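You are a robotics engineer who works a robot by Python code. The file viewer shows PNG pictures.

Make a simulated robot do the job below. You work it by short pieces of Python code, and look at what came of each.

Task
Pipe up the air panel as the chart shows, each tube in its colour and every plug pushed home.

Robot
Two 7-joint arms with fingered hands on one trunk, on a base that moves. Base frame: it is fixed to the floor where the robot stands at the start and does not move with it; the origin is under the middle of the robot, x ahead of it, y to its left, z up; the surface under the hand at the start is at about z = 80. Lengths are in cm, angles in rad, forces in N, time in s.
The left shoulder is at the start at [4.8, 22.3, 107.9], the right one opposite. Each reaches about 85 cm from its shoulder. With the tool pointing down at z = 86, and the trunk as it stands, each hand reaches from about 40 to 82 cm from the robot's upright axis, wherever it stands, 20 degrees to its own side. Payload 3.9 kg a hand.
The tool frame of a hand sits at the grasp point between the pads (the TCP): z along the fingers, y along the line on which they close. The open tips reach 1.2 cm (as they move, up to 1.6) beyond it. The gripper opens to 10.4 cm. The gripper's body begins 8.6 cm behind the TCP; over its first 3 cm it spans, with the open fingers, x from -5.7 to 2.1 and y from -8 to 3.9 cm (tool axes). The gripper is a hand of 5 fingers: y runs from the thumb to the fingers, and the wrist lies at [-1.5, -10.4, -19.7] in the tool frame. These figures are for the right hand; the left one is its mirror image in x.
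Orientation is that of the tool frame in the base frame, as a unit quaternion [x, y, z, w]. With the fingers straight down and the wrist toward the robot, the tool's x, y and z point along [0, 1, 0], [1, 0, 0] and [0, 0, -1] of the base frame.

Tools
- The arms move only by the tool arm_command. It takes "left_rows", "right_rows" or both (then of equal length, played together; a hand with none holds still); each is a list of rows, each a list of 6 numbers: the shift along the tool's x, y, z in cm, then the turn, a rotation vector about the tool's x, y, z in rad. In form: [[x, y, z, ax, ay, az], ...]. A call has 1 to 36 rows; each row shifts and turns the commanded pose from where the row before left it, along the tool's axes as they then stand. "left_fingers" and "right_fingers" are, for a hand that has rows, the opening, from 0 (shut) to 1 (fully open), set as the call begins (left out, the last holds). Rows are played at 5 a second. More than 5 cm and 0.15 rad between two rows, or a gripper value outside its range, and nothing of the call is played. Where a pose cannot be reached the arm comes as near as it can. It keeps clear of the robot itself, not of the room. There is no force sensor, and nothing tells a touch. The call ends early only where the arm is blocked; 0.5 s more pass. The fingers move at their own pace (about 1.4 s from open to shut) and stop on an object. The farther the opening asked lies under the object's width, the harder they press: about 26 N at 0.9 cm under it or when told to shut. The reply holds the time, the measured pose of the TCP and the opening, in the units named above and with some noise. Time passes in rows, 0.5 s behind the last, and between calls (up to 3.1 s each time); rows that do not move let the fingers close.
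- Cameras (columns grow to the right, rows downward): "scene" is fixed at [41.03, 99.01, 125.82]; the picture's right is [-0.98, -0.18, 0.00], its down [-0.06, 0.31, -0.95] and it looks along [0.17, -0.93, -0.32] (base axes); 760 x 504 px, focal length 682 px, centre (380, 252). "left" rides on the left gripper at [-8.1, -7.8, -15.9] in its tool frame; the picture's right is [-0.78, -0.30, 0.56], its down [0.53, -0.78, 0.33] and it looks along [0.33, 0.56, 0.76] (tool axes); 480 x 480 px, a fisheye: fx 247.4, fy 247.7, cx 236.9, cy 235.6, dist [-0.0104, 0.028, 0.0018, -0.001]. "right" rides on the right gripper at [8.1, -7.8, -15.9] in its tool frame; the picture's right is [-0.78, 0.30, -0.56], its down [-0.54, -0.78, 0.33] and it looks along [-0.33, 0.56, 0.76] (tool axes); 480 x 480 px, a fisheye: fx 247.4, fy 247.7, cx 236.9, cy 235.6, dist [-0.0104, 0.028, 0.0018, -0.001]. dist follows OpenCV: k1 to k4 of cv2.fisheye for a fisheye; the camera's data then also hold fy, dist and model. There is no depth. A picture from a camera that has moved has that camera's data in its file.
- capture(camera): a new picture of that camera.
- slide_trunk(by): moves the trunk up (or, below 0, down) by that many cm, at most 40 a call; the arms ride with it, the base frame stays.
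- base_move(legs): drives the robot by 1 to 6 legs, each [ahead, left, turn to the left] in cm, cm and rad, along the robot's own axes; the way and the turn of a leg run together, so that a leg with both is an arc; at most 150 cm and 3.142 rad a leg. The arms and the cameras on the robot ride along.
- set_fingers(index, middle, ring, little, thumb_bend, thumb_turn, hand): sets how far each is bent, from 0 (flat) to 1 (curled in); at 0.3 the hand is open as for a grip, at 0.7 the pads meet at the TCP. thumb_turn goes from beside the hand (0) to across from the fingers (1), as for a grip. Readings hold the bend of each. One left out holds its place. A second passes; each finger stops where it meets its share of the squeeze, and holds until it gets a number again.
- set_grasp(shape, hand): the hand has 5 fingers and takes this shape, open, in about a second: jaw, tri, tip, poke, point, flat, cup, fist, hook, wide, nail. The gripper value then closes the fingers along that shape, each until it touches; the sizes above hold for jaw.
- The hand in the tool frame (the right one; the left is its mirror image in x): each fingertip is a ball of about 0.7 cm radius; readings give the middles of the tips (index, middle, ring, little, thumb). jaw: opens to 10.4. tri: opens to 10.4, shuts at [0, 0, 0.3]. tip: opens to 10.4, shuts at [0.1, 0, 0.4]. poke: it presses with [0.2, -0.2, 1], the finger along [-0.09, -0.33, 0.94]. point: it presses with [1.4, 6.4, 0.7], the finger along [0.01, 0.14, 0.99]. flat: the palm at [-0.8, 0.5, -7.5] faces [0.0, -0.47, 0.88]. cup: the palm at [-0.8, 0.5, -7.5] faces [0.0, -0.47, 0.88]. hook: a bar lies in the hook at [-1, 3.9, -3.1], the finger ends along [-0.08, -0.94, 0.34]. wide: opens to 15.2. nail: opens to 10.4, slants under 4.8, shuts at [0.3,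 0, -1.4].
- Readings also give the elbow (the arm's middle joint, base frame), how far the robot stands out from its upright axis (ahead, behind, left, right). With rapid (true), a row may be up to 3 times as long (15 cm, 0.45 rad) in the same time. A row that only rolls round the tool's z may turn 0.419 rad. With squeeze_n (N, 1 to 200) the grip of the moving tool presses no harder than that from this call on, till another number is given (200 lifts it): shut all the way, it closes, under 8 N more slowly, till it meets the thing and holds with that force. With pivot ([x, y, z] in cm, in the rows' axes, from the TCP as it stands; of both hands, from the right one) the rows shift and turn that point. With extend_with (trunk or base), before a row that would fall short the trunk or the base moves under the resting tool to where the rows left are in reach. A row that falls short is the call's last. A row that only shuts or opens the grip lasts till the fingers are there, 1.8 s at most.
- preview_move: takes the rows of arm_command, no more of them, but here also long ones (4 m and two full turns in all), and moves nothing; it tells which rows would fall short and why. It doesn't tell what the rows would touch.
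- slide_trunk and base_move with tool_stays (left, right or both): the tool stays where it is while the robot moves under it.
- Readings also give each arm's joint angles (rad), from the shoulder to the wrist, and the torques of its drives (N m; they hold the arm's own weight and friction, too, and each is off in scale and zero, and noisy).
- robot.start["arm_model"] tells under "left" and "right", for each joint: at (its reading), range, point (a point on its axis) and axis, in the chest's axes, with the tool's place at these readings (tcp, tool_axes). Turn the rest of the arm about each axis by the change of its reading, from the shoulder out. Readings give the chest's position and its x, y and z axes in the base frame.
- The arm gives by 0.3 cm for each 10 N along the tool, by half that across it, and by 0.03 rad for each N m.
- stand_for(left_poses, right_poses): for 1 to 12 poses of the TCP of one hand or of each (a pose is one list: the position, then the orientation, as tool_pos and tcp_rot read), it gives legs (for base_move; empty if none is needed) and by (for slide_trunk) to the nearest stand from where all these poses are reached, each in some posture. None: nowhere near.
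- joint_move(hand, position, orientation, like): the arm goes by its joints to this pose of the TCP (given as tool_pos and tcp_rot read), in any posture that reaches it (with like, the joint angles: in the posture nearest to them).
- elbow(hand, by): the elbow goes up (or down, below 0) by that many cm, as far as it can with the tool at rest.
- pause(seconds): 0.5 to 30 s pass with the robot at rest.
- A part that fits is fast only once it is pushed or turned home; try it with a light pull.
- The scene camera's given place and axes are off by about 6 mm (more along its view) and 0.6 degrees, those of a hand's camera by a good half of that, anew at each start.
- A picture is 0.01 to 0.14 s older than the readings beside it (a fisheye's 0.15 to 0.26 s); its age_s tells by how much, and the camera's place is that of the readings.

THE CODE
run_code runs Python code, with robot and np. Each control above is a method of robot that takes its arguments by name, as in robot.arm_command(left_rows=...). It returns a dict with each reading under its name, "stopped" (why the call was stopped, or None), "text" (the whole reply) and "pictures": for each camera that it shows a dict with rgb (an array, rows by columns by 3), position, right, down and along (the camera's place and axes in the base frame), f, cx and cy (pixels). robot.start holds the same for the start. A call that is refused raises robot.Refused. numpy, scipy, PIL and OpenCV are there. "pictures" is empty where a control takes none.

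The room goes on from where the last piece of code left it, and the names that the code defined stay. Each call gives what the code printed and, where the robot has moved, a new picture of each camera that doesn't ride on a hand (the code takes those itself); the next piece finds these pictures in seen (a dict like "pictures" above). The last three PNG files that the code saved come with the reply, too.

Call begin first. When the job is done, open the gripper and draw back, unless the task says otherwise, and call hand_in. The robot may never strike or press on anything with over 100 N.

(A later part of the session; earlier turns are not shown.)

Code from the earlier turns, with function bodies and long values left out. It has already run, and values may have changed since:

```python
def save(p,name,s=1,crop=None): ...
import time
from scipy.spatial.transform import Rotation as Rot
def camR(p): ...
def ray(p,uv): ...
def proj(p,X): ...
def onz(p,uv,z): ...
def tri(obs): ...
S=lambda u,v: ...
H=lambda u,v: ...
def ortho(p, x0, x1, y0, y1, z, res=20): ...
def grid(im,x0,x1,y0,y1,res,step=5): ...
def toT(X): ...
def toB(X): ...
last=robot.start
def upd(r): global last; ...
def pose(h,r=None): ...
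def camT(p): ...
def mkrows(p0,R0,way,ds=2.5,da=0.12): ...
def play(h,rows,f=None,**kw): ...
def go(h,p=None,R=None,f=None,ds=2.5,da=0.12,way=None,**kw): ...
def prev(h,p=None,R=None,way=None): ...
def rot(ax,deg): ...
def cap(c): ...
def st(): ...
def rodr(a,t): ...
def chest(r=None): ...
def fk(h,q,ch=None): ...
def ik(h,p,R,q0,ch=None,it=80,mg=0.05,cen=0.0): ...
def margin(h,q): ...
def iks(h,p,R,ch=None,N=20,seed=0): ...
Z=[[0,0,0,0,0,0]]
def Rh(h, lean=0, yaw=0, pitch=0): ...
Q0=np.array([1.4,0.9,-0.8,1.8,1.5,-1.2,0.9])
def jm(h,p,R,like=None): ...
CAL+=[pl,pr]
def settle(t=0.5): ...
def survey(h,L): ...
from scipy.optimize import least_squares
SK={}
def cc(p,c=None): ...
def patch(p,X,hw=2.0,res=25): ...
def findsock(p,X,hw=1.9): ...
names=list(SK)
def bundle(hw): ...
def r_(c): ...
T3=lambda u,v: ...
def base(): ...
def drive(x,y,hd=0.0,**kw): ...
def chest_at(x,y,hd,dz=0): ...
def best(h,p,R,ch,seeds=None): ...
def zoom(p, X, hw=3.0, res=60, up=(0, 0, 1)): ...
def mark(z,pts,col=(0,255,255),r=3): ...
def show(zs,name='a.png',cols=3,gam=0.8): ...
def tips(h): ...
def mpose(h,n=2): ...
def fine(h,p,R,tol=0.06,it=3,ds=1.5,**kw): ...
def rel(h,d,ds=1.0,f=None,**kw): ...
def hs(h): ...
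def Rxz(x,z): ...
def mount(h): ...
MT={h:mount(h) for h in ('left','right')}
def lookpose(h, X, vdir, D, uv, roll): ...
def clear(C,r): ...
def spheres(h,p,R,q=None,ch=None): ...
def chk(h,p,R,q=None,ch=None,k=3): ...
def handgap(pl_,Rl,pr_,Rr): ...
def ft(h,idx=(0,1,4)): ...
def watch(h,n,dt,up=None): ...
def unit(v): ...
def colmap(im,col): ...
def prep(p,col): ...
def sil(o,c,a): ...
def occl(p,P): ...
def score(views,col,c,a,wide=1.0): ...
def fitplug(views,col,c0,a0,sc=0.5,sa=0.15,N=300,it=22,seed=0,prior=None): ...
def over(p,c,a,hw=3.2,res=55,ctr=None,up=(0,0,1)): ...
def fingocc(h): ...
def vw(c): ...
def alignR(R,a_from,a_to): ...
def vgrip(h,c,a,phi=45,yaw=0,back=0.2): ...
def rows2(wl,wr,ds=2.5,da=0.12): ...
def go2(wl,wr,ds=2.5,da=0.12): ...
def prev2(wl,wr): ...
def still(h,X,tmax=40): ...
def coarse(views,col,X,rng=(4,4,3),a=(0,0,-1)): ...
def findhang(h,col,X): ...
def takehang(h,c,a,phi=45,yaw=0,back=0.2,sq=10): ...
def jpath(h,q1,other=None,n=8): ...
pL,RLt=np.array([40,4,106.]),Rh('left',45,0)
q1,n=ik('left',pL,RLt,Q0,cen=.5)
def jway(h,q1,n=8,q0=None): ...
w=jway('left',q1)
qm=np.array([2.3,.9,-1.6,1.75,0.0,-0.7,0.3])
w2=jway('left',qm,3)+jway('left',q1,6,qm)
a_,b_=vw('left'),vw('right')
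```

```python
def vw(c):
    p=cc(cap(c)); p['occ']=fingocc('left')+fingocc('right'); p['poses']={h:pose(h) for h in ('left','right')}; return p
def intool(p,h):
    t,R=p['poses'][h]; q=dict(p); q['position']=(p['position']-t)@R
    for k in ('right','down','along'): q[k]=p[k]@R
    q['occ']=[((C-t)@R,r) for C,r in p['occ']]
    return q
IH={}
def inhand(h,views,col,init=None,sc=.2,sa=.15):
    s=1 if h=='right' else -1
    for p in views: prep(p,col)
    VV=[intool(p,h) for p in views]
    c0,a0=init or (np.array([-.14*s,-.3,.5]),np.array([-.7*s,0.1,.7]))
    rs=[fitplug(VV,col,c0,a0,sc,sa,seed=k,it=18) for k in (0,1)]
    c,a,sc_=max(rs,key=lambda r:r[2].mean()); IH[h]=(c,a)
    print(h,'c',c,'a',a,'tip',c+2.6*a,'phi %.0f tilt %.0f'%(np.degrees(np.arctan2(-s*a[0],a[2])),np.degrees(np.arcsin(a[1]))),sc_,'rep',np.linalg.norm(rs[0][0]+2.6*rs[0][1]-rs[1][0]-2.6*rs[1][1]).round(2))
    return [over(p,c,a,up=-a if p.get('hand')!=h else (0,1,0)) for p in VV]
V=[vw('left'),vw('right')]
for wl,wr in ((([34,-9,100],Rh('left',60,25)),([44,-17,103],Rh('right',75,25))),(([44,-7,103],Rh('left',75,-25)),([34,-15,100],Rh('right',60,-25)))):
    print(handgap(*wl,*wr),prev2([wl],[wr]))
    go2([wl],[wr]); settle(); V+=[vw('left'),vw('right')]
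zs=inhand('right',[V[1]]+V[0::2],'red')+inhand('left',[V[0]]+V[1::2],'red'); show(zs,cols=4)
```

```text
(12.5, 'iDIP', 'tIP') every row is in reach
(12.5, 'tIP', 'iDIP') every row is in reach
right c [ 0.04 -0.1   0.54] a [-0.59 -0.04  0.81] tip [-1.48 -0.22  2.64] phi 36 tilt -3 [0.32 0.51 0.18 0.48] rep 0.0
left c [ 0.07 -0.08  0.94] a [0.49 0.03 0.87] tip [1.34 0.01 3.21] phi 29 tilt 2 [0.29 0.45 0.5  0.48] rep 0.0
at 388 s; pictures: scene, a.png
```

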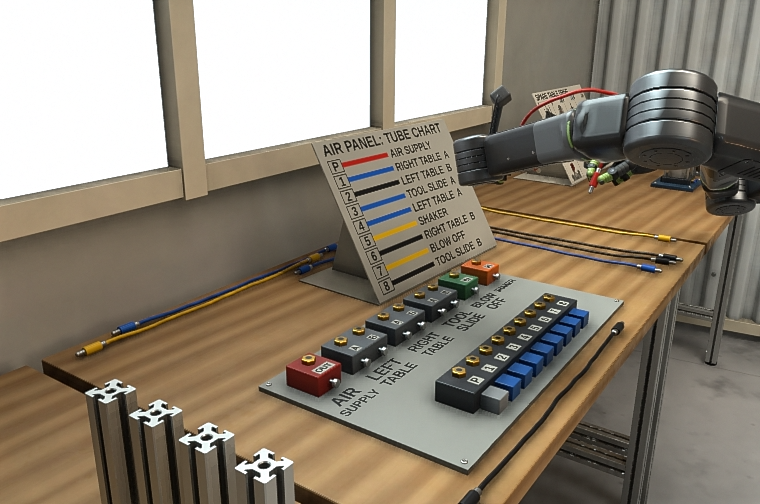

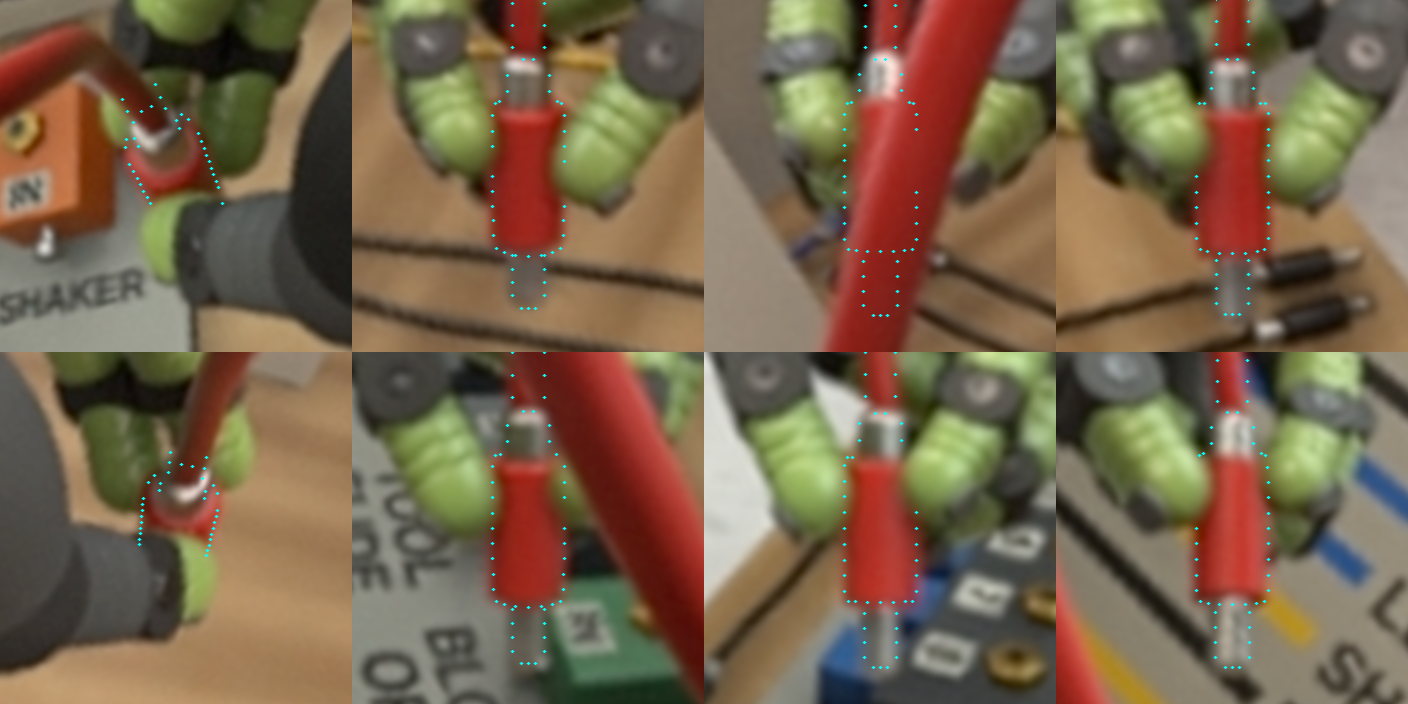

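```python
upd(robot.arm_command(left_rows=Z,right_rows=Z,squeeze_n=5)); print(last['left_width'],last['right_width'],ft('left'),ft('right'))
STEM=2.65
def inspose(h,name,yaw,dz):
    c,a=IH[h]; s=1 if h=='right' else -1
    phi=np.degrees(np.arctan2(-s*a[0],a[2])); R=Rh(h,phi,yaw); R=alignR(R,R@a,np.array([0,0,-1.]))
    return SK[name]+[0,0,dz]-R@(c+STEM*a),R
for bx,by in ((-18,35),(-14,42),(-22,35)):
    ch=chest_at(bx,by,0,0)
    for h,(p,R) in (('right',inspose('right','OUT',25,-1.3)),('left',inspose('left','P',30,-1.3)),('left',inspose('left','P',60,-1.3)),('left',([40,52,92],Rh('left',65,45)))):
        q,n=ik(h,np.array(p,float),R,last[h+'_joint angles'],ch,cen=.3); print(bx,by,h,q,round(n,3),round(margin(h,q),2),chk(h,p,R,q,ch,k=4))
```

```text
0.69 0.64 [-0.98  0.86  0.39  0.97  0.8   0.31 -0.02 -1.36  0.32] [ 0.99  0.97  0.44 -0.9   0.77  0.21  0.05 -1.33  0.33]
-18 35 right [ 1.4  -0.03 -0.93  0.66  1.39 -0.92  0.16] 0.0 0.37 [(2.0, 'dev', 'iDIP'), (5.7, 'plate', 'iDIP'), (6.4, 'table', 'iDIP'), (9.2, 'manif', 'fa1')]
-18 35 left [ 1.31  0.51 -1.28  2.1   0.54 -1.66  2.08] 0.0 0.35 [(2.1, 'posts', 'elbow'), (2.2, 'manif', 'iDIP'), (4.6, 'sol', 'tIP'), (6.0, 'plate', 'iDIP')]
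-18 35 left [ 1.58  0.29 -1.58  1.97  0.75 -1.96  2.76] 0.0 0.05 [(2.2, 'manif', 'iDIP'), (4.6, 'sol', 'tIP'), (5.9, 'posts', 'elbow'), (6.0, 'plate', 'iDIP')]
-18 35 left [ 0.56  0.57 -0.42  2.14  0.13 -1.15  1.91] 0.0 0.37 [(8.9, 'table', 'lPIP'), (9.7, 'dev', 'iDIP'), (10.2, 'plate', 'lDIP'), (10.3, 'posts', 'fa2')]
-14 42 right [ 1.29  0.28 -0.99  1.12  1.4  -0.95  0.35] 0.0 0.68 [(2.0, 'dev', 'iDIP'), (5.7, 'plate', 'iDIP'), (6.4, 'table', 'iDIP'), (6.8, 'manif', 'fa1')]
-14 42 left [ 1.33  0.28 -1.36  2.09  0.5  -1.82  2.23] 0.0 0.19 [(-3.2, 'posts', 'elbow'), (2.2, 'manif', 'iDIP'), (4.6, 'sol', 'tIP'), (6.0, 'plate', 'iDIP')]
-14 42 left [ 1.68  0.06 -1.68  1.89  0.91 -1.96  2.95] 0.021 0.05 [(2.2, 'manif', 'iDIP'), (4.6, 'sol', 'tIP'), (6.0, 'plate', 'iDIP'), (6.7, 'table', 'iDIP')]
-14 42 left [ 0.5   0.33 -0.49  2.26 -0.1  -1.32  1.84] 0.0 0.26 [(6.7, 'table', 'fa2'), (8.9, 'posts', 'fa2'), (9.7, 'dev', 'iDIP'), (10.2, 'plate', 'lDIP')]
-22 35 right [ 1.6  -0.3  -0.83  0.08  1.62 -0.92 -0.33] 0.079 0.05 [(2.0, 'dev', 'iDIP'), (5.7, 'plate', 'iDIP'), (6.4, 'table', 'iDIP'), (13.2, 'manif', 'tIP')]
-22 35 left [ 1.33  0.49 -1.27  1.96  0.56 -1.57  2.01] 0.0 0.44 [(2.2, 'manif', 'iDIP'), (4.6, 'sol', 'tIP'), (5.7, 'posts', 'elbow'), (6.0, 'plate', 'iDIP')]
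-22 35 left [ 1.44  0.27 -1.41  1.83  0.58 -1.96  2.54] 0.0 0.05 [(2.2, 'manif', 'iDIP'), (4.6, 'sol', 'tIP'), (6.0, 'plate', 'iDIP'), (6.7, 'table', 'iDIP')]
-22 35 left [ 0.65  0.52 -0.43  2.    0.16 -1.09  1.86] 0.0 0.52 [(8.9, 'table', 'lPIP'), (9.7, 'dev', 'iDIP'), (10.2, 'plate', 'lDIP'), (11.0, 'posts', 'fa3')]
at 390 s; pictures: scene
```

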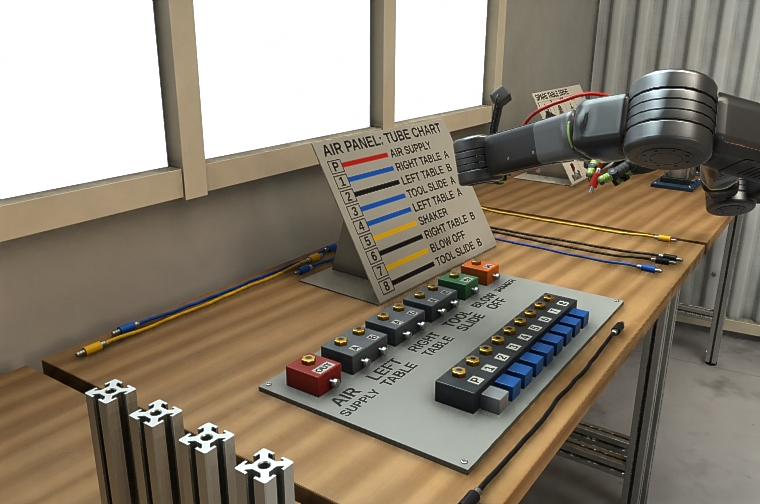

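```python
go2([([32,-2,99],Rh('left',45,15))],[([42,-16,99],Rh('right',45,15))])
upd(robot.slide_trunk(by=8))
drive(-15,38); st()
def qchk(h,p,R):
    q,n=ik(h,np.array(p,float),R,last[h+'_joint angles']); return q,round(n,3),chk(h,p,R,q,k=4)
wl=([38,52,93],Rh('left',65,40)); wr=inspose('right','OUT',20,3)
print(qchk('left',*wl),qchk('right',*wr),handgap(*wl,*wr),prev2([wl],[wr]),sep='\n')
print(last['left_width'],last['right_width'])
```

```text
left off by 6.88 cm 0.433 rad
left [ 38.31  53.72 109.02] x [ 0.01  0.5  -0.87] y [ 0.99 -0.1  -0.05] z [-0.11 -0.86 -0.5 ] w 0.78 q [ 2.36  0.93 -2.55  1.74  0.16  0.4   2.89] elb [  4.51  85.15 129.09]
right [ 39.23  42.31 107.27] x [-0.01  0.63  0.77] y [ 1.   -0.01  0.03] z [ 0.03  0.77 -0.63] w 0.49 q [ 1.02  0.28 -0.68  1.8   0.79 -1.24  1.28] elb [13.88  6.61 99.63]
base [-15.15  37.89] -0.8 trunk [-28.0, 11.1] t 396.7
(array([ 1.19,  0.99, -1.66,  2.12, -0.18, -0.99,  2.94]), np.float64(0.0), [(7.8, 'posts', 'fa2'), (9.9, 'table', 'lPIP'), (11.2, 'dev', 'iDIP'), (11.2, 'plate', 'lDIP')])
(array([ 1.17,  0.03, -0.88,  0.81,  1.23, -0.88,  0.27]), np.float64(0.0), [(6.2, 'dev', 'iDIP'), (10.0, 'plate', 'iDIP'), (10.7, 'table', 'iDIP'), (13.8, 'manif', 'fa1')])
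(11.1, 'iDIP', 'tIP')
every row is in reach
0.78 0.49
at 397 s; pictures: scene
```

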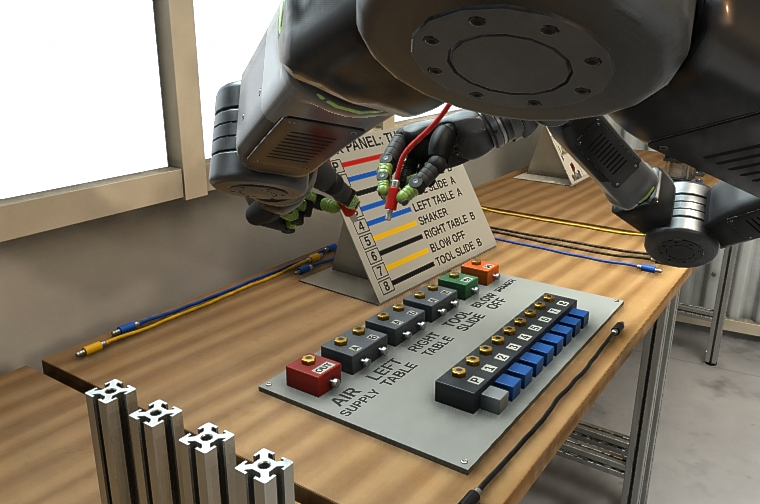

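```python
r=upd(robot.elbow(hand='left',by=-20)); print(np.array(last['left_joint angles']),toT(last['left_elbow']))
print(prev2([wl],[wr]))
go2([wl],[wr]); settle(); st()
V=[vw('right'),vw('left'),vw('scene')]
zs=inhand('right',V,'red',IH['right']); show(zs); save(V[1],'l.png',2)
```

```text
[ 2.33  0.95 -2.51  1.74  0.07  0.39  2.96] [  4.47  85.77 128.38]
every row is in reach
left [38.11 51.71 92.87] x [-0.27  0.32 -0.91] y [ 0.76  0.65 -0.  ] z [ 0.58 -0.69 -0.42] w 0.74 q [ 1.15  0.98 -1.62  2.12 -0.19 -0.99  2.92] elb [  5.96  85.67 107.24]
right [49.95 46.46 90.71] x [-0.3   0.75  0.59] y [0.94 0.34 0.04] z [-0.17  0.56 -0.81] w 0.7 q [ 1.15  0.01 -0.81  0.81  1.17 -0.91  0.26] elb [ 17.24  15.97 103.09]
base [-15.15  37.88] -0.8 trunk [-28.0, 11.1] t 400.3
right c [ 0.51 -0.46  0.53] a [-0.53  0.06  0.85] tip [-0.86 -0.3   2.73] phi 32 tilt 4 [0.11 0.5  0.66] rep 0.0
at 400 s; pictures: scene, a.png, l.png
```

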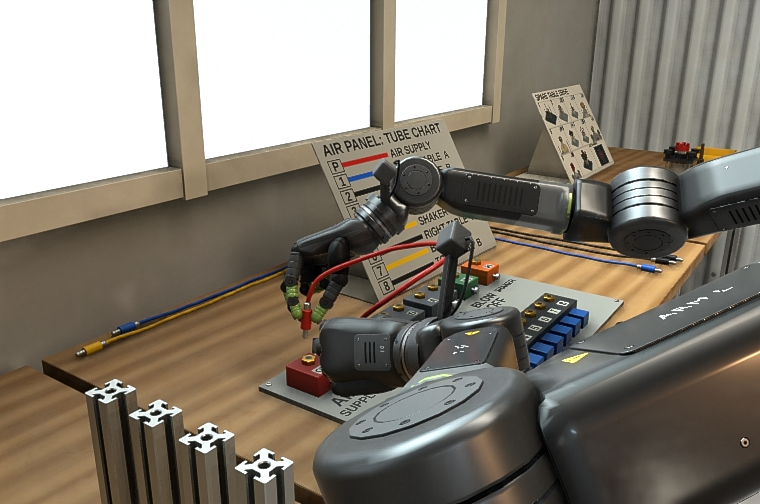

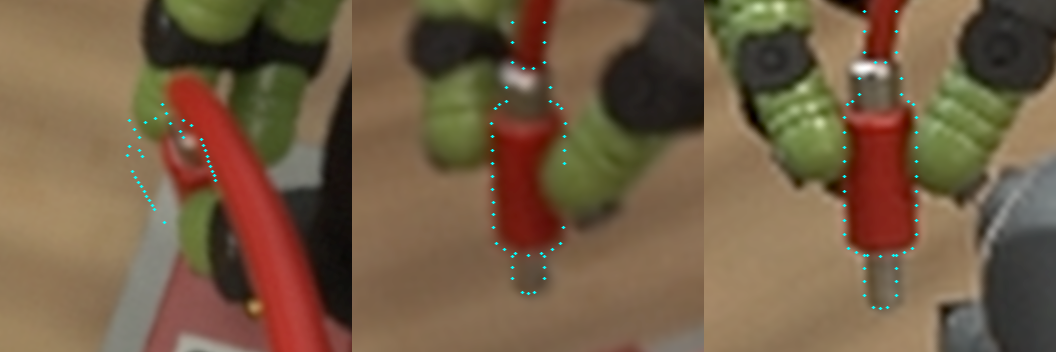

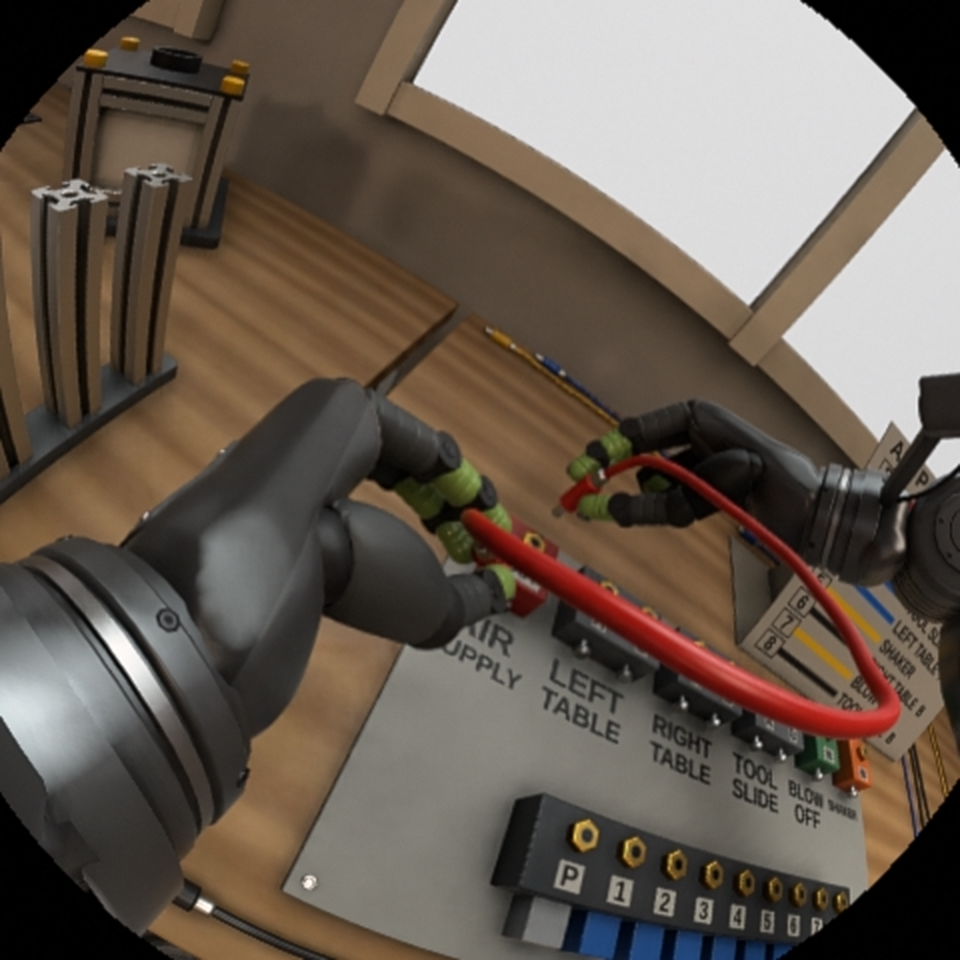

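```python
def armgap(pl_,Rl,ql,pr_,Rr,qr):
    a,ra,Na=spheres('left',np.array(pl_,float),Rl,ql); b,rb,Nb=spheres('right',np.array(pr_,float),Rr,qr)
    D=np.linalg.norm(a[:,None]-b[None],axis=2)-ra[:,None]-rb[None]; i,j=np.unravel_index(D.argmin(),D.shape); return round(float(D.min()),1),Na[i],Nb[j]
def camof(h,p,R):
    t,Rc=MT[h]; q=dict(CAL[0]); q={k:q[k] for k in ('f','fy','cx','cy','dist','model')}; Rw=R@Rc
    q.update(position=p+R@t,right=Rw[:,0],down=Rw[:,1],along=Rw[:,2],corr=True); return q
def visgap(o,X,hands):
    d=X-o; L=np.linalg.norm(d); d=d/L; g=9
    for h,p,R in hands:
        C,r,N=spheres(h,p,R); keep=[i for i,n in enumerate(N) if not(n in('cam','bracket') and np.linalg.norm(C[i]-o)<6)]
        C=np.r_[C[keep],p+np.array([[.9,1.1,.4],[-.9,1.1,.4],[0,-1.4,.3]])@R.T]; r=np.r_[r[keep],[.7]*3]
        t=np.clip((C-o)@d,0,L); g=min(g,(np.linalg.norm(C-o-t[:,None]*d,axis=1)-r).min())
    return g
def viewsearch(h,X,az,other=None,N=2500,seed=0,maxd=30,top=3,zmin=90):
    # pose of hand h whose camera sees X from azimuth az (deg; 180 = from the robot's side)
    o='left' if h=='right' else 'right'; s=1 if h=='right' else -1; g=np.random.default_rng(seed); po,Ro=other or pose(o)
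    qo=ik(o,po,Ro,last[o+'_joint angles'])[0]; cand=[]
    for i in range(N):
        ln,yw,pt=g.uniform(35,90),g.uniform(-60,60),g.uniform(-10,25); R=Rh(h,ln,yw,pt); p=np.array([X[0]+g.uniform(-24,6),X[1]+g.uniform(-22,22),g.uniform(zmin,100)])
        if np.linalg.norm(p-po)>maxd: continue
        cm=camof(h,p,R); d=cm['position']-X; D=np.linalg.norm(d); e=(np.degrees(np.arctan2(d[1],d[0]))-az+180)%360-180; el=np.degrees(np.arcsin(d[2]/D))
        uv=proj(cm,X)
        if abs(e)>25 or np.hypot(*(uv-238))>205: continue
        if visgap(cm['position'],X,[(h,p,R)])<1.5 or visgap(cm['position'],X,[(o,po,Ro)])<0.3: continue
        cand.append((D/10+abs(e)/25+el/20,p,R,(ln,yw,pt),D,e,el))
    out=[]
    for cst,p,R,ang,D,e,el in sorted(cand,key=lambda c:c[0])[:60]:
        q,n=ik(h,p,R,Q0,cen=.4,it=50)
        if n>3e-3 or margin(h,q)<.3 or q[5]>-.35 or chk(h,p,R,q,k=1)[0][0]<3.5: continue
        gp=armgap(p,R,q,po,Ro,qo) if h=='left' else armgap(po,Ro,qo,p,R,q)
        if gp[0]<3.5: continue
        out.append((p,R)); print(p,np.round(ang),'D %.0f az err %.0f el %.0f'%(D,e,el),gp,q)
        if len(out)>=top: break
    return out
t0=time.time()
for az in (180,200): o_=viewsearch('left',SK['OUT']+[0,0,1],az); print(time.time()-t0)
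```

```text
[41.94 51.87 91.27] [75. 42. 25.] D 29 az err -6 el 34 (8.1, 'tIP', 'tIP') [ 0.13 -0.   -0.31  1.88 -0.88 -0.77  2.16]
[39.13 54.21 91.45] [65. 45. 22.] D 32 az err -8 el 35 (11.7, 'tIP', 'tIP') [ 0.1   0.08 -0.32  2.03 -0.73 -0.95  1.93]
[45.84 53.38 94.42] [79. 49. 24.] D 28 az err -7 el 43 (6.3, 'tIP', 'tIP') [ 0.28 -0.02 -0.32  1.77 -0.97 -0.86  2.3 ]
0.6937873363494873
[35.66 27.87 93.13] [83. 21.  8.] D 35 az err -2 el 30 (5.4, 'tIP', 'fa2') [ 0.16 -0.09 -0.58  1.82 -0.39 -0.51  1.83]
[33.67 45.03 90.35] [36. 40. 25.] D 34 az err 2 el 33 (6.5, 'cam', 'fa2') [ 0.2  -0.05 -0.65  2.04 -0.91 -1.46  1.5 ]
[31.52 39.09 90.3 ] [38. 39. 13.] D 38 az err 5 el 33 (5.2, 'cam', 'fa1') [ 0.23 -0.09 -0.72  2.07 -0.74 -1.53  1.48]
1.496093511581421
at 400 s; pictures: none, as the robot has not moved
```

```python
r=upd(robot.elbow(hand='left',by=-10)); print(np.array(last['left_joint angles']),toT(last['left_elbow']))
def inhand(h,views,col,init=None,sc=.15,sa=.1,ret=True):
    s=1 if h=='right' else -1
    for p in views: prep(p,col)
    VV=[intool(p,h) for p in views]
    c0,a0=init or (np.array([0,-.12,.5]),np.array([-.6*s,0.,.8]))
    G=np.array([0.1*s,-.1,.4])
    def prior(c,a):
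        d=G-c; d=d-a*(d*a).sum(1,keepdims=True); return 0.01*(d*d).sum(1)/.15**2
    rs=[fitplug(VV,col,c0,a0,sc,sa,seed=k,it=16,prior=prior) for k in (0,1)]
    c,a,sc_=max(rs,key=lambda r:r[2].mean()); IH[h]=(c,a)
    print(h,'c',c,'a',a,'tip',c+STEM*a,'phi %.0f tilt %.0f'%(np.degrees(np.arctan2(-s*a[0],a[2])),np.degrees(np.arcsin(a[1]))),sc_,'rep',np.linalg.norm(rs[0][0]+2.6*rs[0][1]-rs[1][0]-2.6*rs[1][1]).round(2))
    return [over(p,c,a,up=-a if p.get('hand')!=h else (0,1,0)) for p in VV]
IH['right']=(np.array([0.04,-0.1,0.54]),unit([-.55,0,.83]))
wl=([41.5,52.5,91.5],Rh('left',75,42,25)); wr=inspose('right','OUT',20,1.2)
print(prev2([wl],[wr]))
go2([wl],[wr]); settle(); st()
V=[vw('right'),vw('left'),vw('scene')]
zs=inhand('right',V,'red',IH['right']); show(zs); save(V[1],'l.png',2)
```

```text
[ 0.56  0.86 -0.89  2.12 -0.1  -0.94  2.43] [ 0.43 83.58 97.49]
every row is in reach
left [41.28 52.66 91.54] x [-0.17  0.19 -0.97] y [0.4  0.91 0.11] z [ 0.9  -0.37 -0.23] w 0.74 q [ 0.44  0.5  -0.87  1.91 -0.75 -1.24  2.67] elb [ 0.47 74.19 89.71]
right [49.86 45.95 88.84] x [-0.29  0.78  0.55] y [0.94 0.34 0.  ] z [-0.19  0.52 -0.83] w 0.63 q [ 1.17 -0.02 -0.83  0.74  1.15 -0.92  0.25] elb [ 17.22  17.08 103.05]
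base [-15.15  37.88] -0.8 trunk [-28.0, 11.1] t 404.1
right c [ 0.22 -0.17  0.57] a [-0.37  0.04  0.93] tip [-0.76 -0.06  3.03] phi 22 tilt 2 [0.23 0.36 0.53] rep 0.0
at 404 s; pictures: scene, a.png, l.png
```

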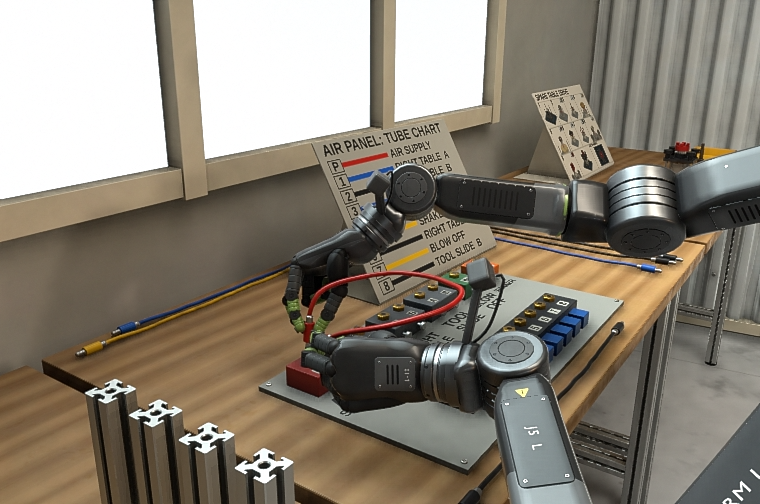

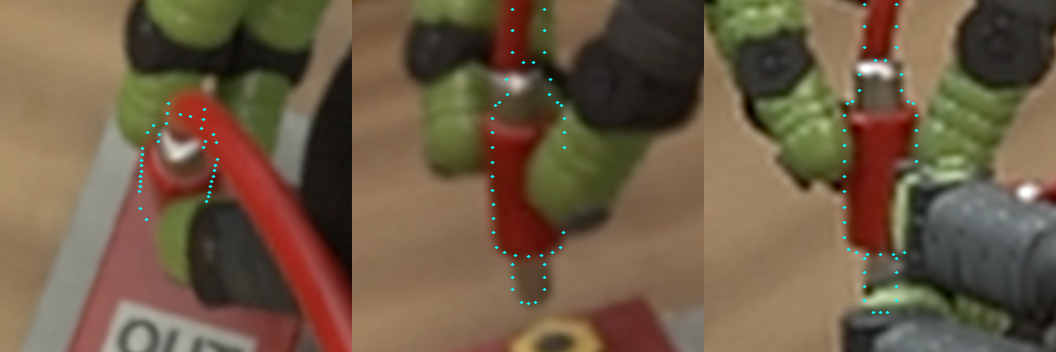

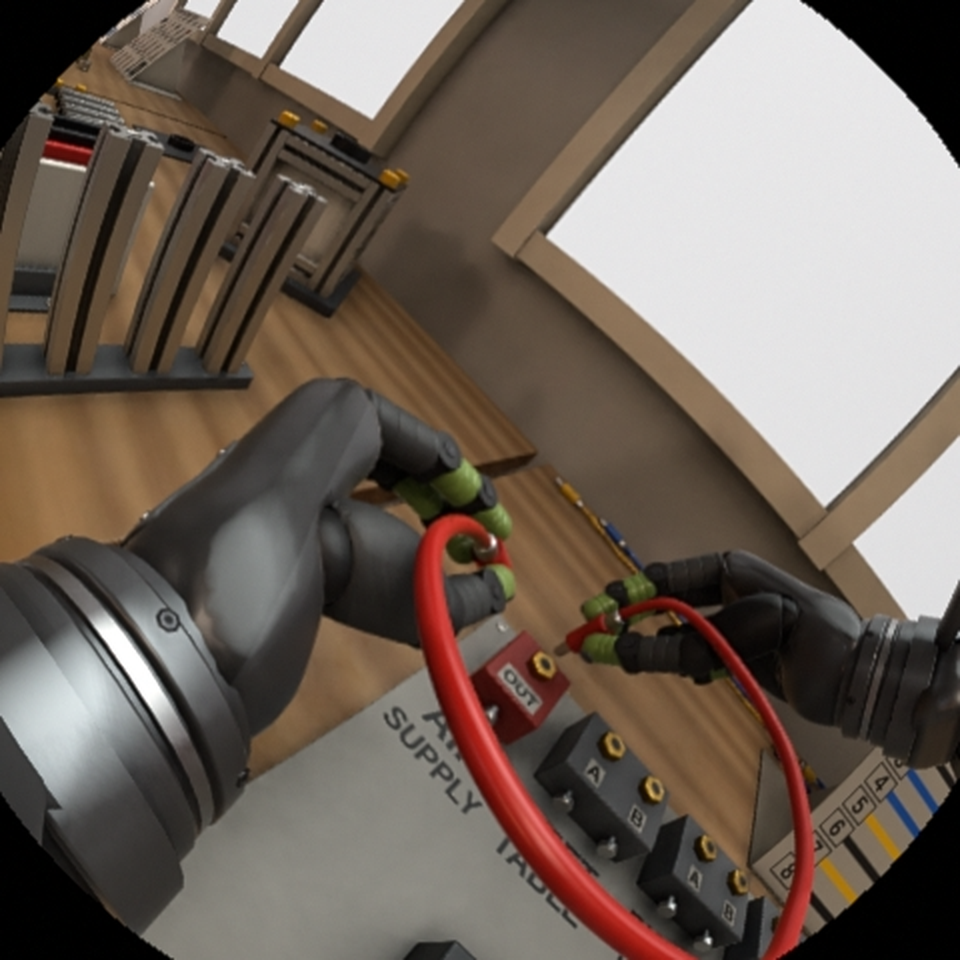

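```python
V[0]['wt']=0.01
zs=inhand('right',V,'red',IH['right'])
V[0]['wt']=0.3
zs+=inhand('right',V,'red',IH['right']); show(zs)
```

```text
right c [ 0.31 -0.21  0.6 ] a [-0.46  0.05  0.89] tip [-0.9  -0.08  2.95] phi 27 tilt 3 [0.12 0.46 0.53] rep 0.0
right c [ 0.29 -0.2   0.6 ] a [-0.46  0.05  0.89] tip [-0.92 -0.05  2.95] phi 27 tilt 3 [0.13 0.44 0.53] rep 0.0
at 404 s; pictures: a.png
```

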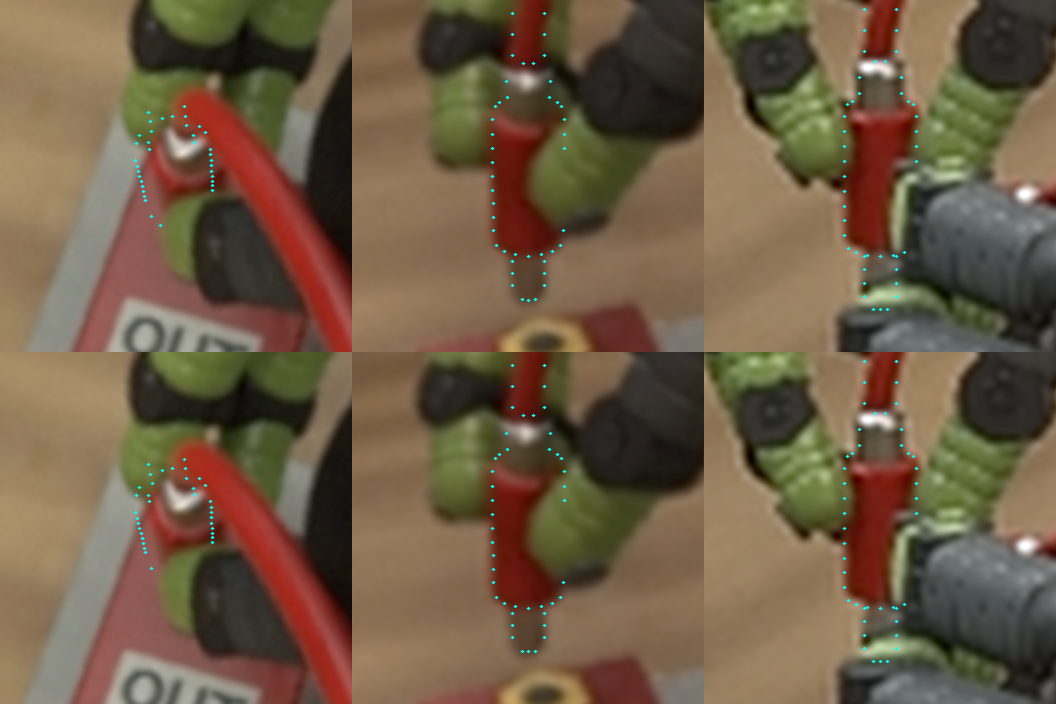

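```python
DONE={}
def refine(p,verbose=True):
    ob=[]
    for n in names:
        if n in DONE: continue
        d=SK[n]-p['position']; D=np.linalg.norm(d)
        if (D>45 and p.get('hand')) or -d[2]/D<0.3: continue
        o=findsock(p,SK[n],1.15)
        if o and o[1]>.75: ob.append((n,o[0],o[2]-SK[n]))
    if verbose: print(p.get('hand','scene'),[(n,e[:2].round(2).tolist()) for n,_,e in ob])
    if len(ob)<2: return p
    p0=dict(p); p0['corr']=False
    def res(x): return np.r_[np.concatenate([(proj(cc(p0,x),SK[n])-uv)/.2 for n,uv,_ in ob]),x[:3]/.07,x[3:]/.003]
    s=least_squares(res,np.zeros(6),loss='soft_l1'); return cc(p0,s.x)
V2=[refine(p) for p in V]
for p,q in zip(V,V2): print(q['position']-p['position'],(q['along']-p['along'])*100)
zs=inhand('right',V2,'red',IH['right'])
zs+=[mark(zoom(p,SK['OUT']+[0,0,1],3.2,55),[SK['OUT']]) for p in V2]; show(zs)
```

```text
right [('LA', [0.01, -0.1])]
left [('OUT', [0.01, 0.08]), ('LA', [0.01, 0.11]), ('LB', [0.0, 0.11]), ('RA', [-0.01, 0.1]), ('RB', [-0.05, 0.1])]
scene []
[0. 0. 0.] [0. 0. 0.]
[ 0.   -0.06 -0.01] [ 0.   -0.08 -0.05]
[0. 0. 0.] [0. 0. 0.]
right c [ 0.2  -0.18  0.59] a [-0.45  0.05  0.89] tip [-0.99 -0.05  2.95] phi 27 tilt 3 [0.16 0.47 0.54] rep 0.0
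at 404 s; pictures: a.png
```

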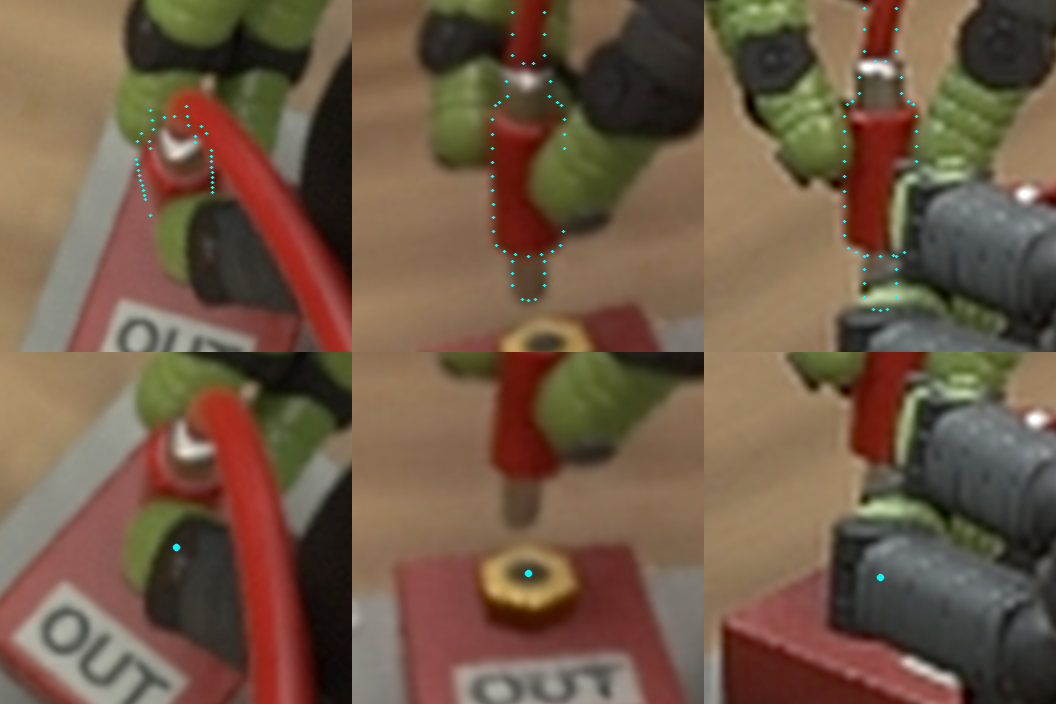

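```python
def look(h,col,cams=None,own=0.2,verbose=False):
    o='left' if h=='right' else 'right'
    V=[refine(vw(c),verbose) for c in (cams or (h,o,'scene'))]
    for p in V: p['wt']=own if p.get('hand')==h else 1
    return inhand(h,V,col,IH[h]),V
def plugw(h):
    p,R=pose(h); c,a=IH[h]; return p+R@(c+STEM*a),R@a
wl=([38,50,92],Rh('left',75,42,25)); wr=inspose('right','OUT',20,0.35)
go2([wl],[wr]); fine('right',*wr,it=2)
zs,V=look('right','red'); t,a=plugw('right'); print('tip-sock',t-SK['OUT'],'axis',a,last['right_width'],last['left_width'])
zs+=[mark(zoom(p,SK['OUT']+[0,0,1],3.2,55),[SK['OUT']]) for p in V]; show(zs)
```

```text
right c [ 0.27 -0.27  0.52] a [-0.42  0.05  0.91] tip [-0.83 -0.14  2.92] phi 25 tilt 3 [0.26 0.41 0.7 ] rep 0.0
tip-sock [-0.14  0.13  0.47] axis [-0.01  0.04 -1.  ] 0.6 0.74
at 406 s; pictures: scene, a.png
```

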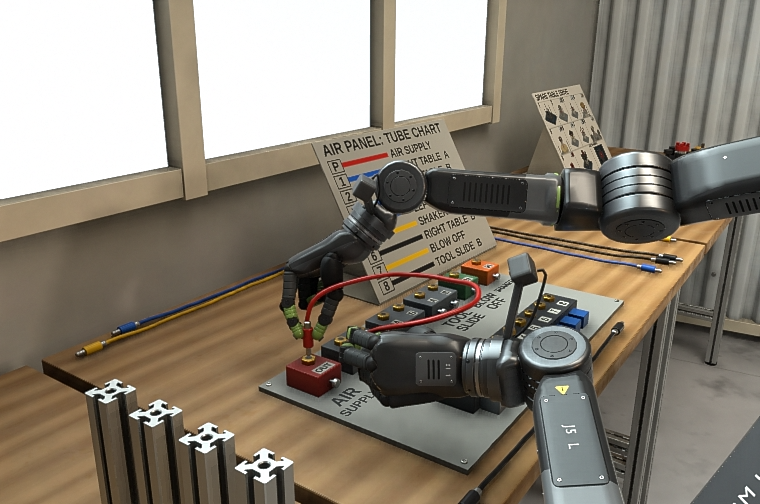

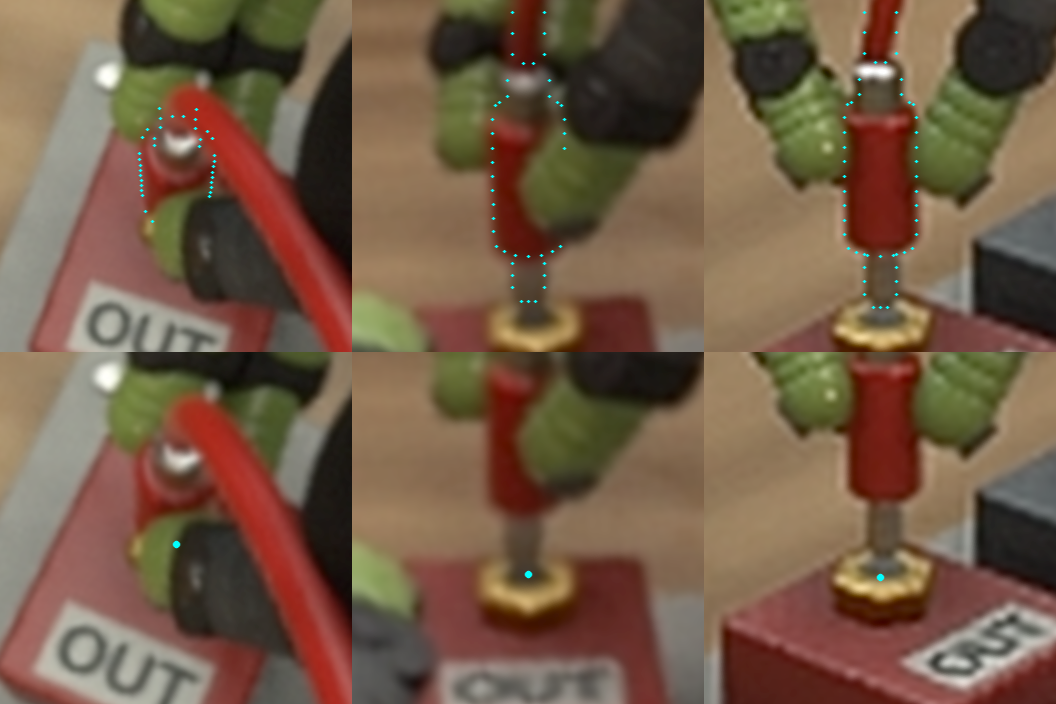

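```python
def snap(name,cams=('left','scene')):
    return [mark(zoom(vw(c),SK[name]+[0,0,1.2],3.0,45),[SK[name]],r=1) for c in cams]
rel('right',[.11,-.11,0])
zs=[]
for i in range(4):
    rel('right',[0,0,-.4],0.2); settle(); print(pose('right')[0],plugw('right')[0]-SK['OUT'],last['right_width'],ft('right'),np.array(last['right_joint torques'])); zs+=snap('OUT')
show(zs[0::2]+zs[1::2],cols=4)
```

```text
[50.15 45.98 87.62] [ 0.   -0.03  0.02] 0.6 [ 0.95  0.9   0.38 -0.87  0.66  0.41  0.   -1.5   0.35] [19.27 -0.96  4.07  3.69  0.39  0.83 -0.03]
[50.19 46.02 87.41] [ 0.06  0.01 -0.2 ] 0.6 [ 0.92  0.8   0.36 -0.87  0.66  0.41  0.   -1.5   0.35] [17.65 -0.4   3.96  3.09  0.33  0.45 -0.08]
[50.24 45.99 87.15] [ 0.1  -0.02 -0.45] 0.61 [ 0.92  0.8   0.36 -0.87  0.66  0.41  0.   -1.5   0.35] [17.04 -0.25  3.33  2.51  0.13  0.42 -0.16]
[50.18 46.08 86.88] [ 0.04  0.07 -0.73] 0.63 [ 0.92  0.8   0.36 -0.87  0.44  0.42  0.14 -1.42  0.34] [15.21  0.87  2.64  1.47 -0.12  0.12 -0.23]
at 411 s; pictures: scene, a.png
```

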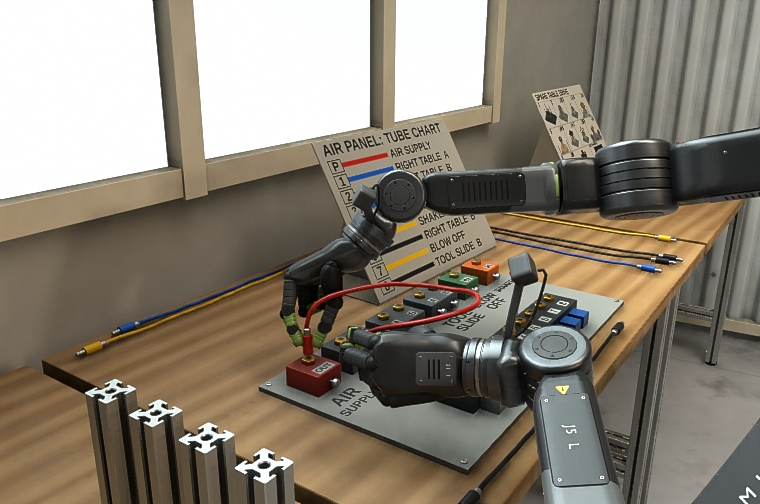

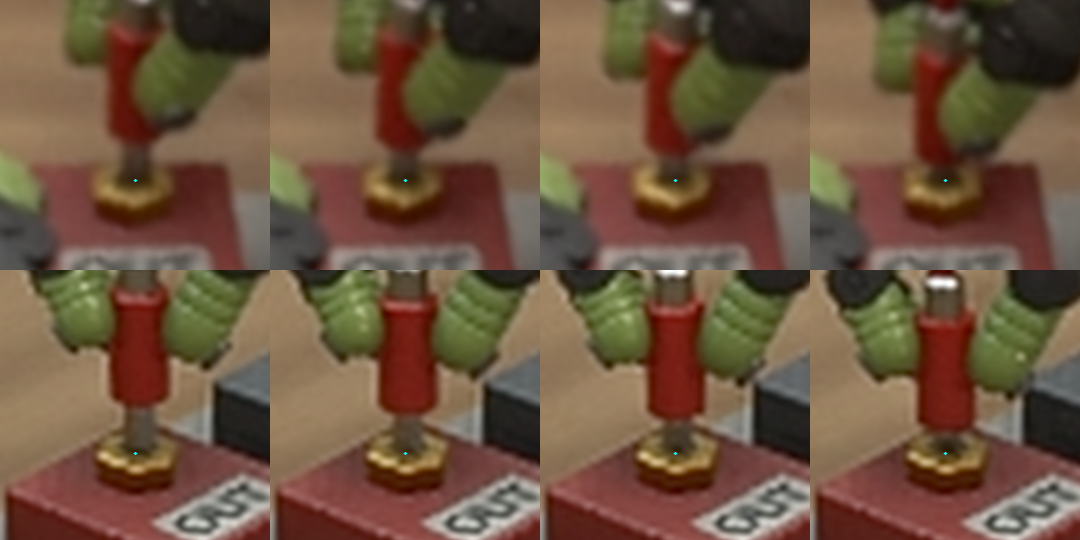

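```python
def force(h,tau0):
    q=np.array(last[h+'_joint angles']); p,R,P,A=fk(h,q); J=np.cross(A,p-P)/100
    return -np.linalg.lstsq(J,np.array(last[h+'_joint torques'])-tau0,rcond=None)[0]
tau0=np.array([19.27,-0.96,4.07,3.69,0.39,0.83,-0.03]); print(force('right',tau0))
play('right',Z*2,squeeze_n=20); settle()
zs=snap('OUT')
for i in range(3):
    rel('right',[0,0,-.3],0.15); settle(); print(pose('right')[0],plugw('right')[0]-SK['OUT'],last['right_width'],ft('right'),force('right',tau0)); zs+=snap('OUT')
show(zs[0::2]+zs[1::2],cols=4); print(last['left_width'])
```

```text
[-1.46  1.18  6.9 ]
[49.98 46.15 86.83] [-0.16  0.15 -0.77] 0.0 [ 1.11  0.88  0.44 -0.9  -0.63 -0.08  0.12 -1.18  0.18] [-6.24 -1.1   8.75]
[49.98 46.18 86.82] [-0.17  0.18 -0.78] 0.0 [ 1.11  0.88  0.44 -0.9  -0.63 -0.08  0.08 -1.12  0.32] [-5.46 -1.47 12.85]
[49.97 46.04 86.84] [-0.16  0.05 -0.76] 0.0 [ 1.11  0.88  0.44 -0.9  -0.63 -0.08  0.08 -1.12  0.32] [-7.42 -2.71 17.55]
0.74
at 417 s; pictures: scene, a.png
```

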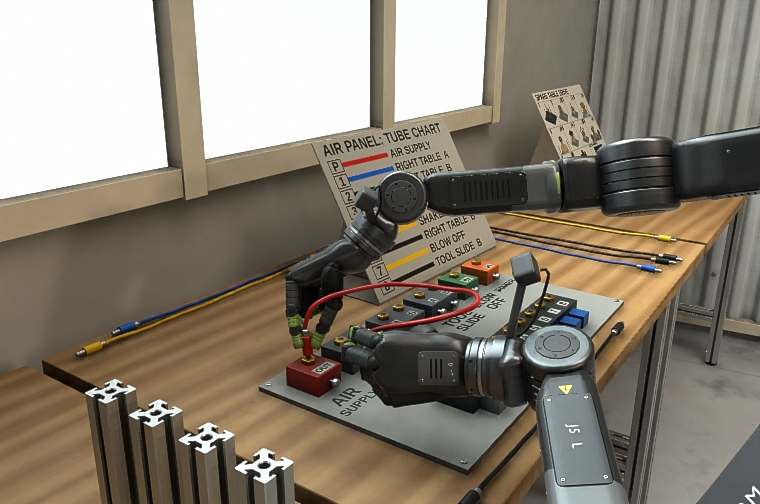

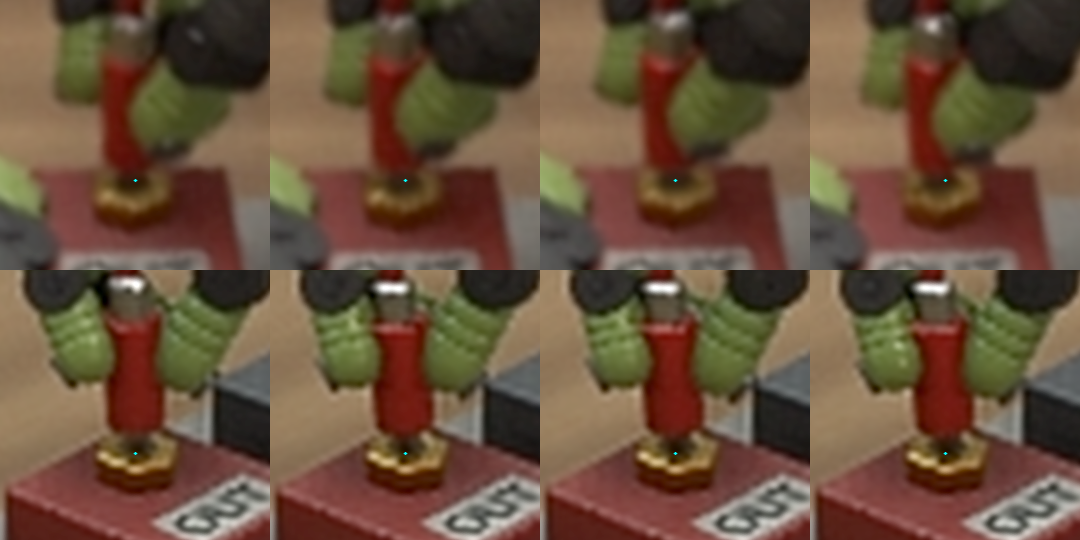

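```python
def seat(name,col,views,show_=True):
    rs=[fitplug(views,col,SK[name]+[0,0,1.55],[0,0,-1],[.08,.08,.25],.07,seed=k,it=14) for k in (0,1)]
    c,a,s=max(rs,key=lambda r:r[2].mean()); sh=c+1.3*a
    print(name,'shoulder-sock',sh-SK[name],'axis',a,s)
    return sh-SK[name],a,[over(p,c,a) for p in views]
print(Rot.from_matrix(pose('right')[1]@wr[1].T).as_rotvec())
V=[refine(vw('left'),False),vw('scene')]
g,a,zs=seat('OUT','red',V); show(zs)
```

```text
[ 0.01 -0.    0.  ]
OUT shoulder-sock [-0.09  0.08  0.67] axis [-0.08  0.01 -1.  ] [0.43 0.55]
at 417 s; pictures: a.png
```

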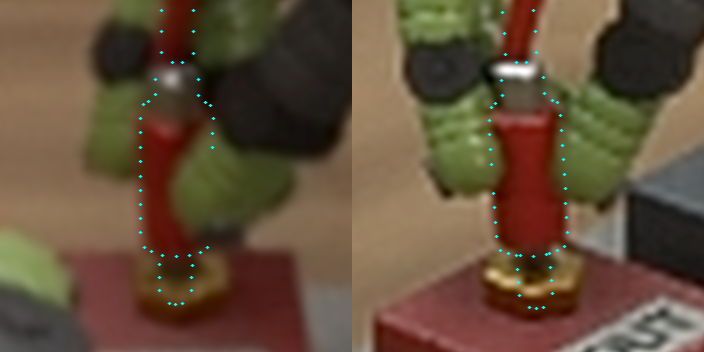

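```python
zs=[]
for i in range(3):
    F=force('right',tau0); d=np.clip(F[:2]*0.03,-.2,.2)
    rel('right',[d[0],d[1],0]); settle(); print(d,pose('right')[0],last['right_width'],ft('right'),force('right',tau0))
    V=[refine(vw('left'),False),vw('scene')]; g,a,z=seat('OUT','red',V); zs+=z
show(zs[0::2]+zs[1::2],cols=3); print(last['left_width'])
```

```text
[-0.2  -0.08] [49.98 45.92 86.63] 0.0 [ 1.11  0.88  0.44 -0.9  -0.63 -0.08  0.08 -1.12  0.32] [-5.13 -1.1  14.56]
OUT shoulder-sock [-0.13  0.11  0.49] axis [-0.05  0.02 -1.  ] [0.39 0.5 ]
[-0.15 -0.03] [49.84 45.97 86.29] 0.0 [ 1.13  0.86  0.68 -0.94 -0.62  0.08  0.03 -0.97  0.19] [-4.76 -0.84 10.25]
OUT shoulder-sock [-0.13  0.11  0.15] axis [-0.04  0.03 -1.  ] [0.41 0.52]
[-0.14 -0.03] [49.7  45.89 86.26] 0.0 [ 1.09  0.94  0.55 -0.88 -0.57  0.04  0.03 -0.97  0.19] [-3.14  0.01 11.19]
OUT shoulder-sock [-0.18  0.06  0.13] axis [-0.02  0.01 -1.  ] [0.4  0.51]
0.74
at 420 s; pictures: scene, a.png
```

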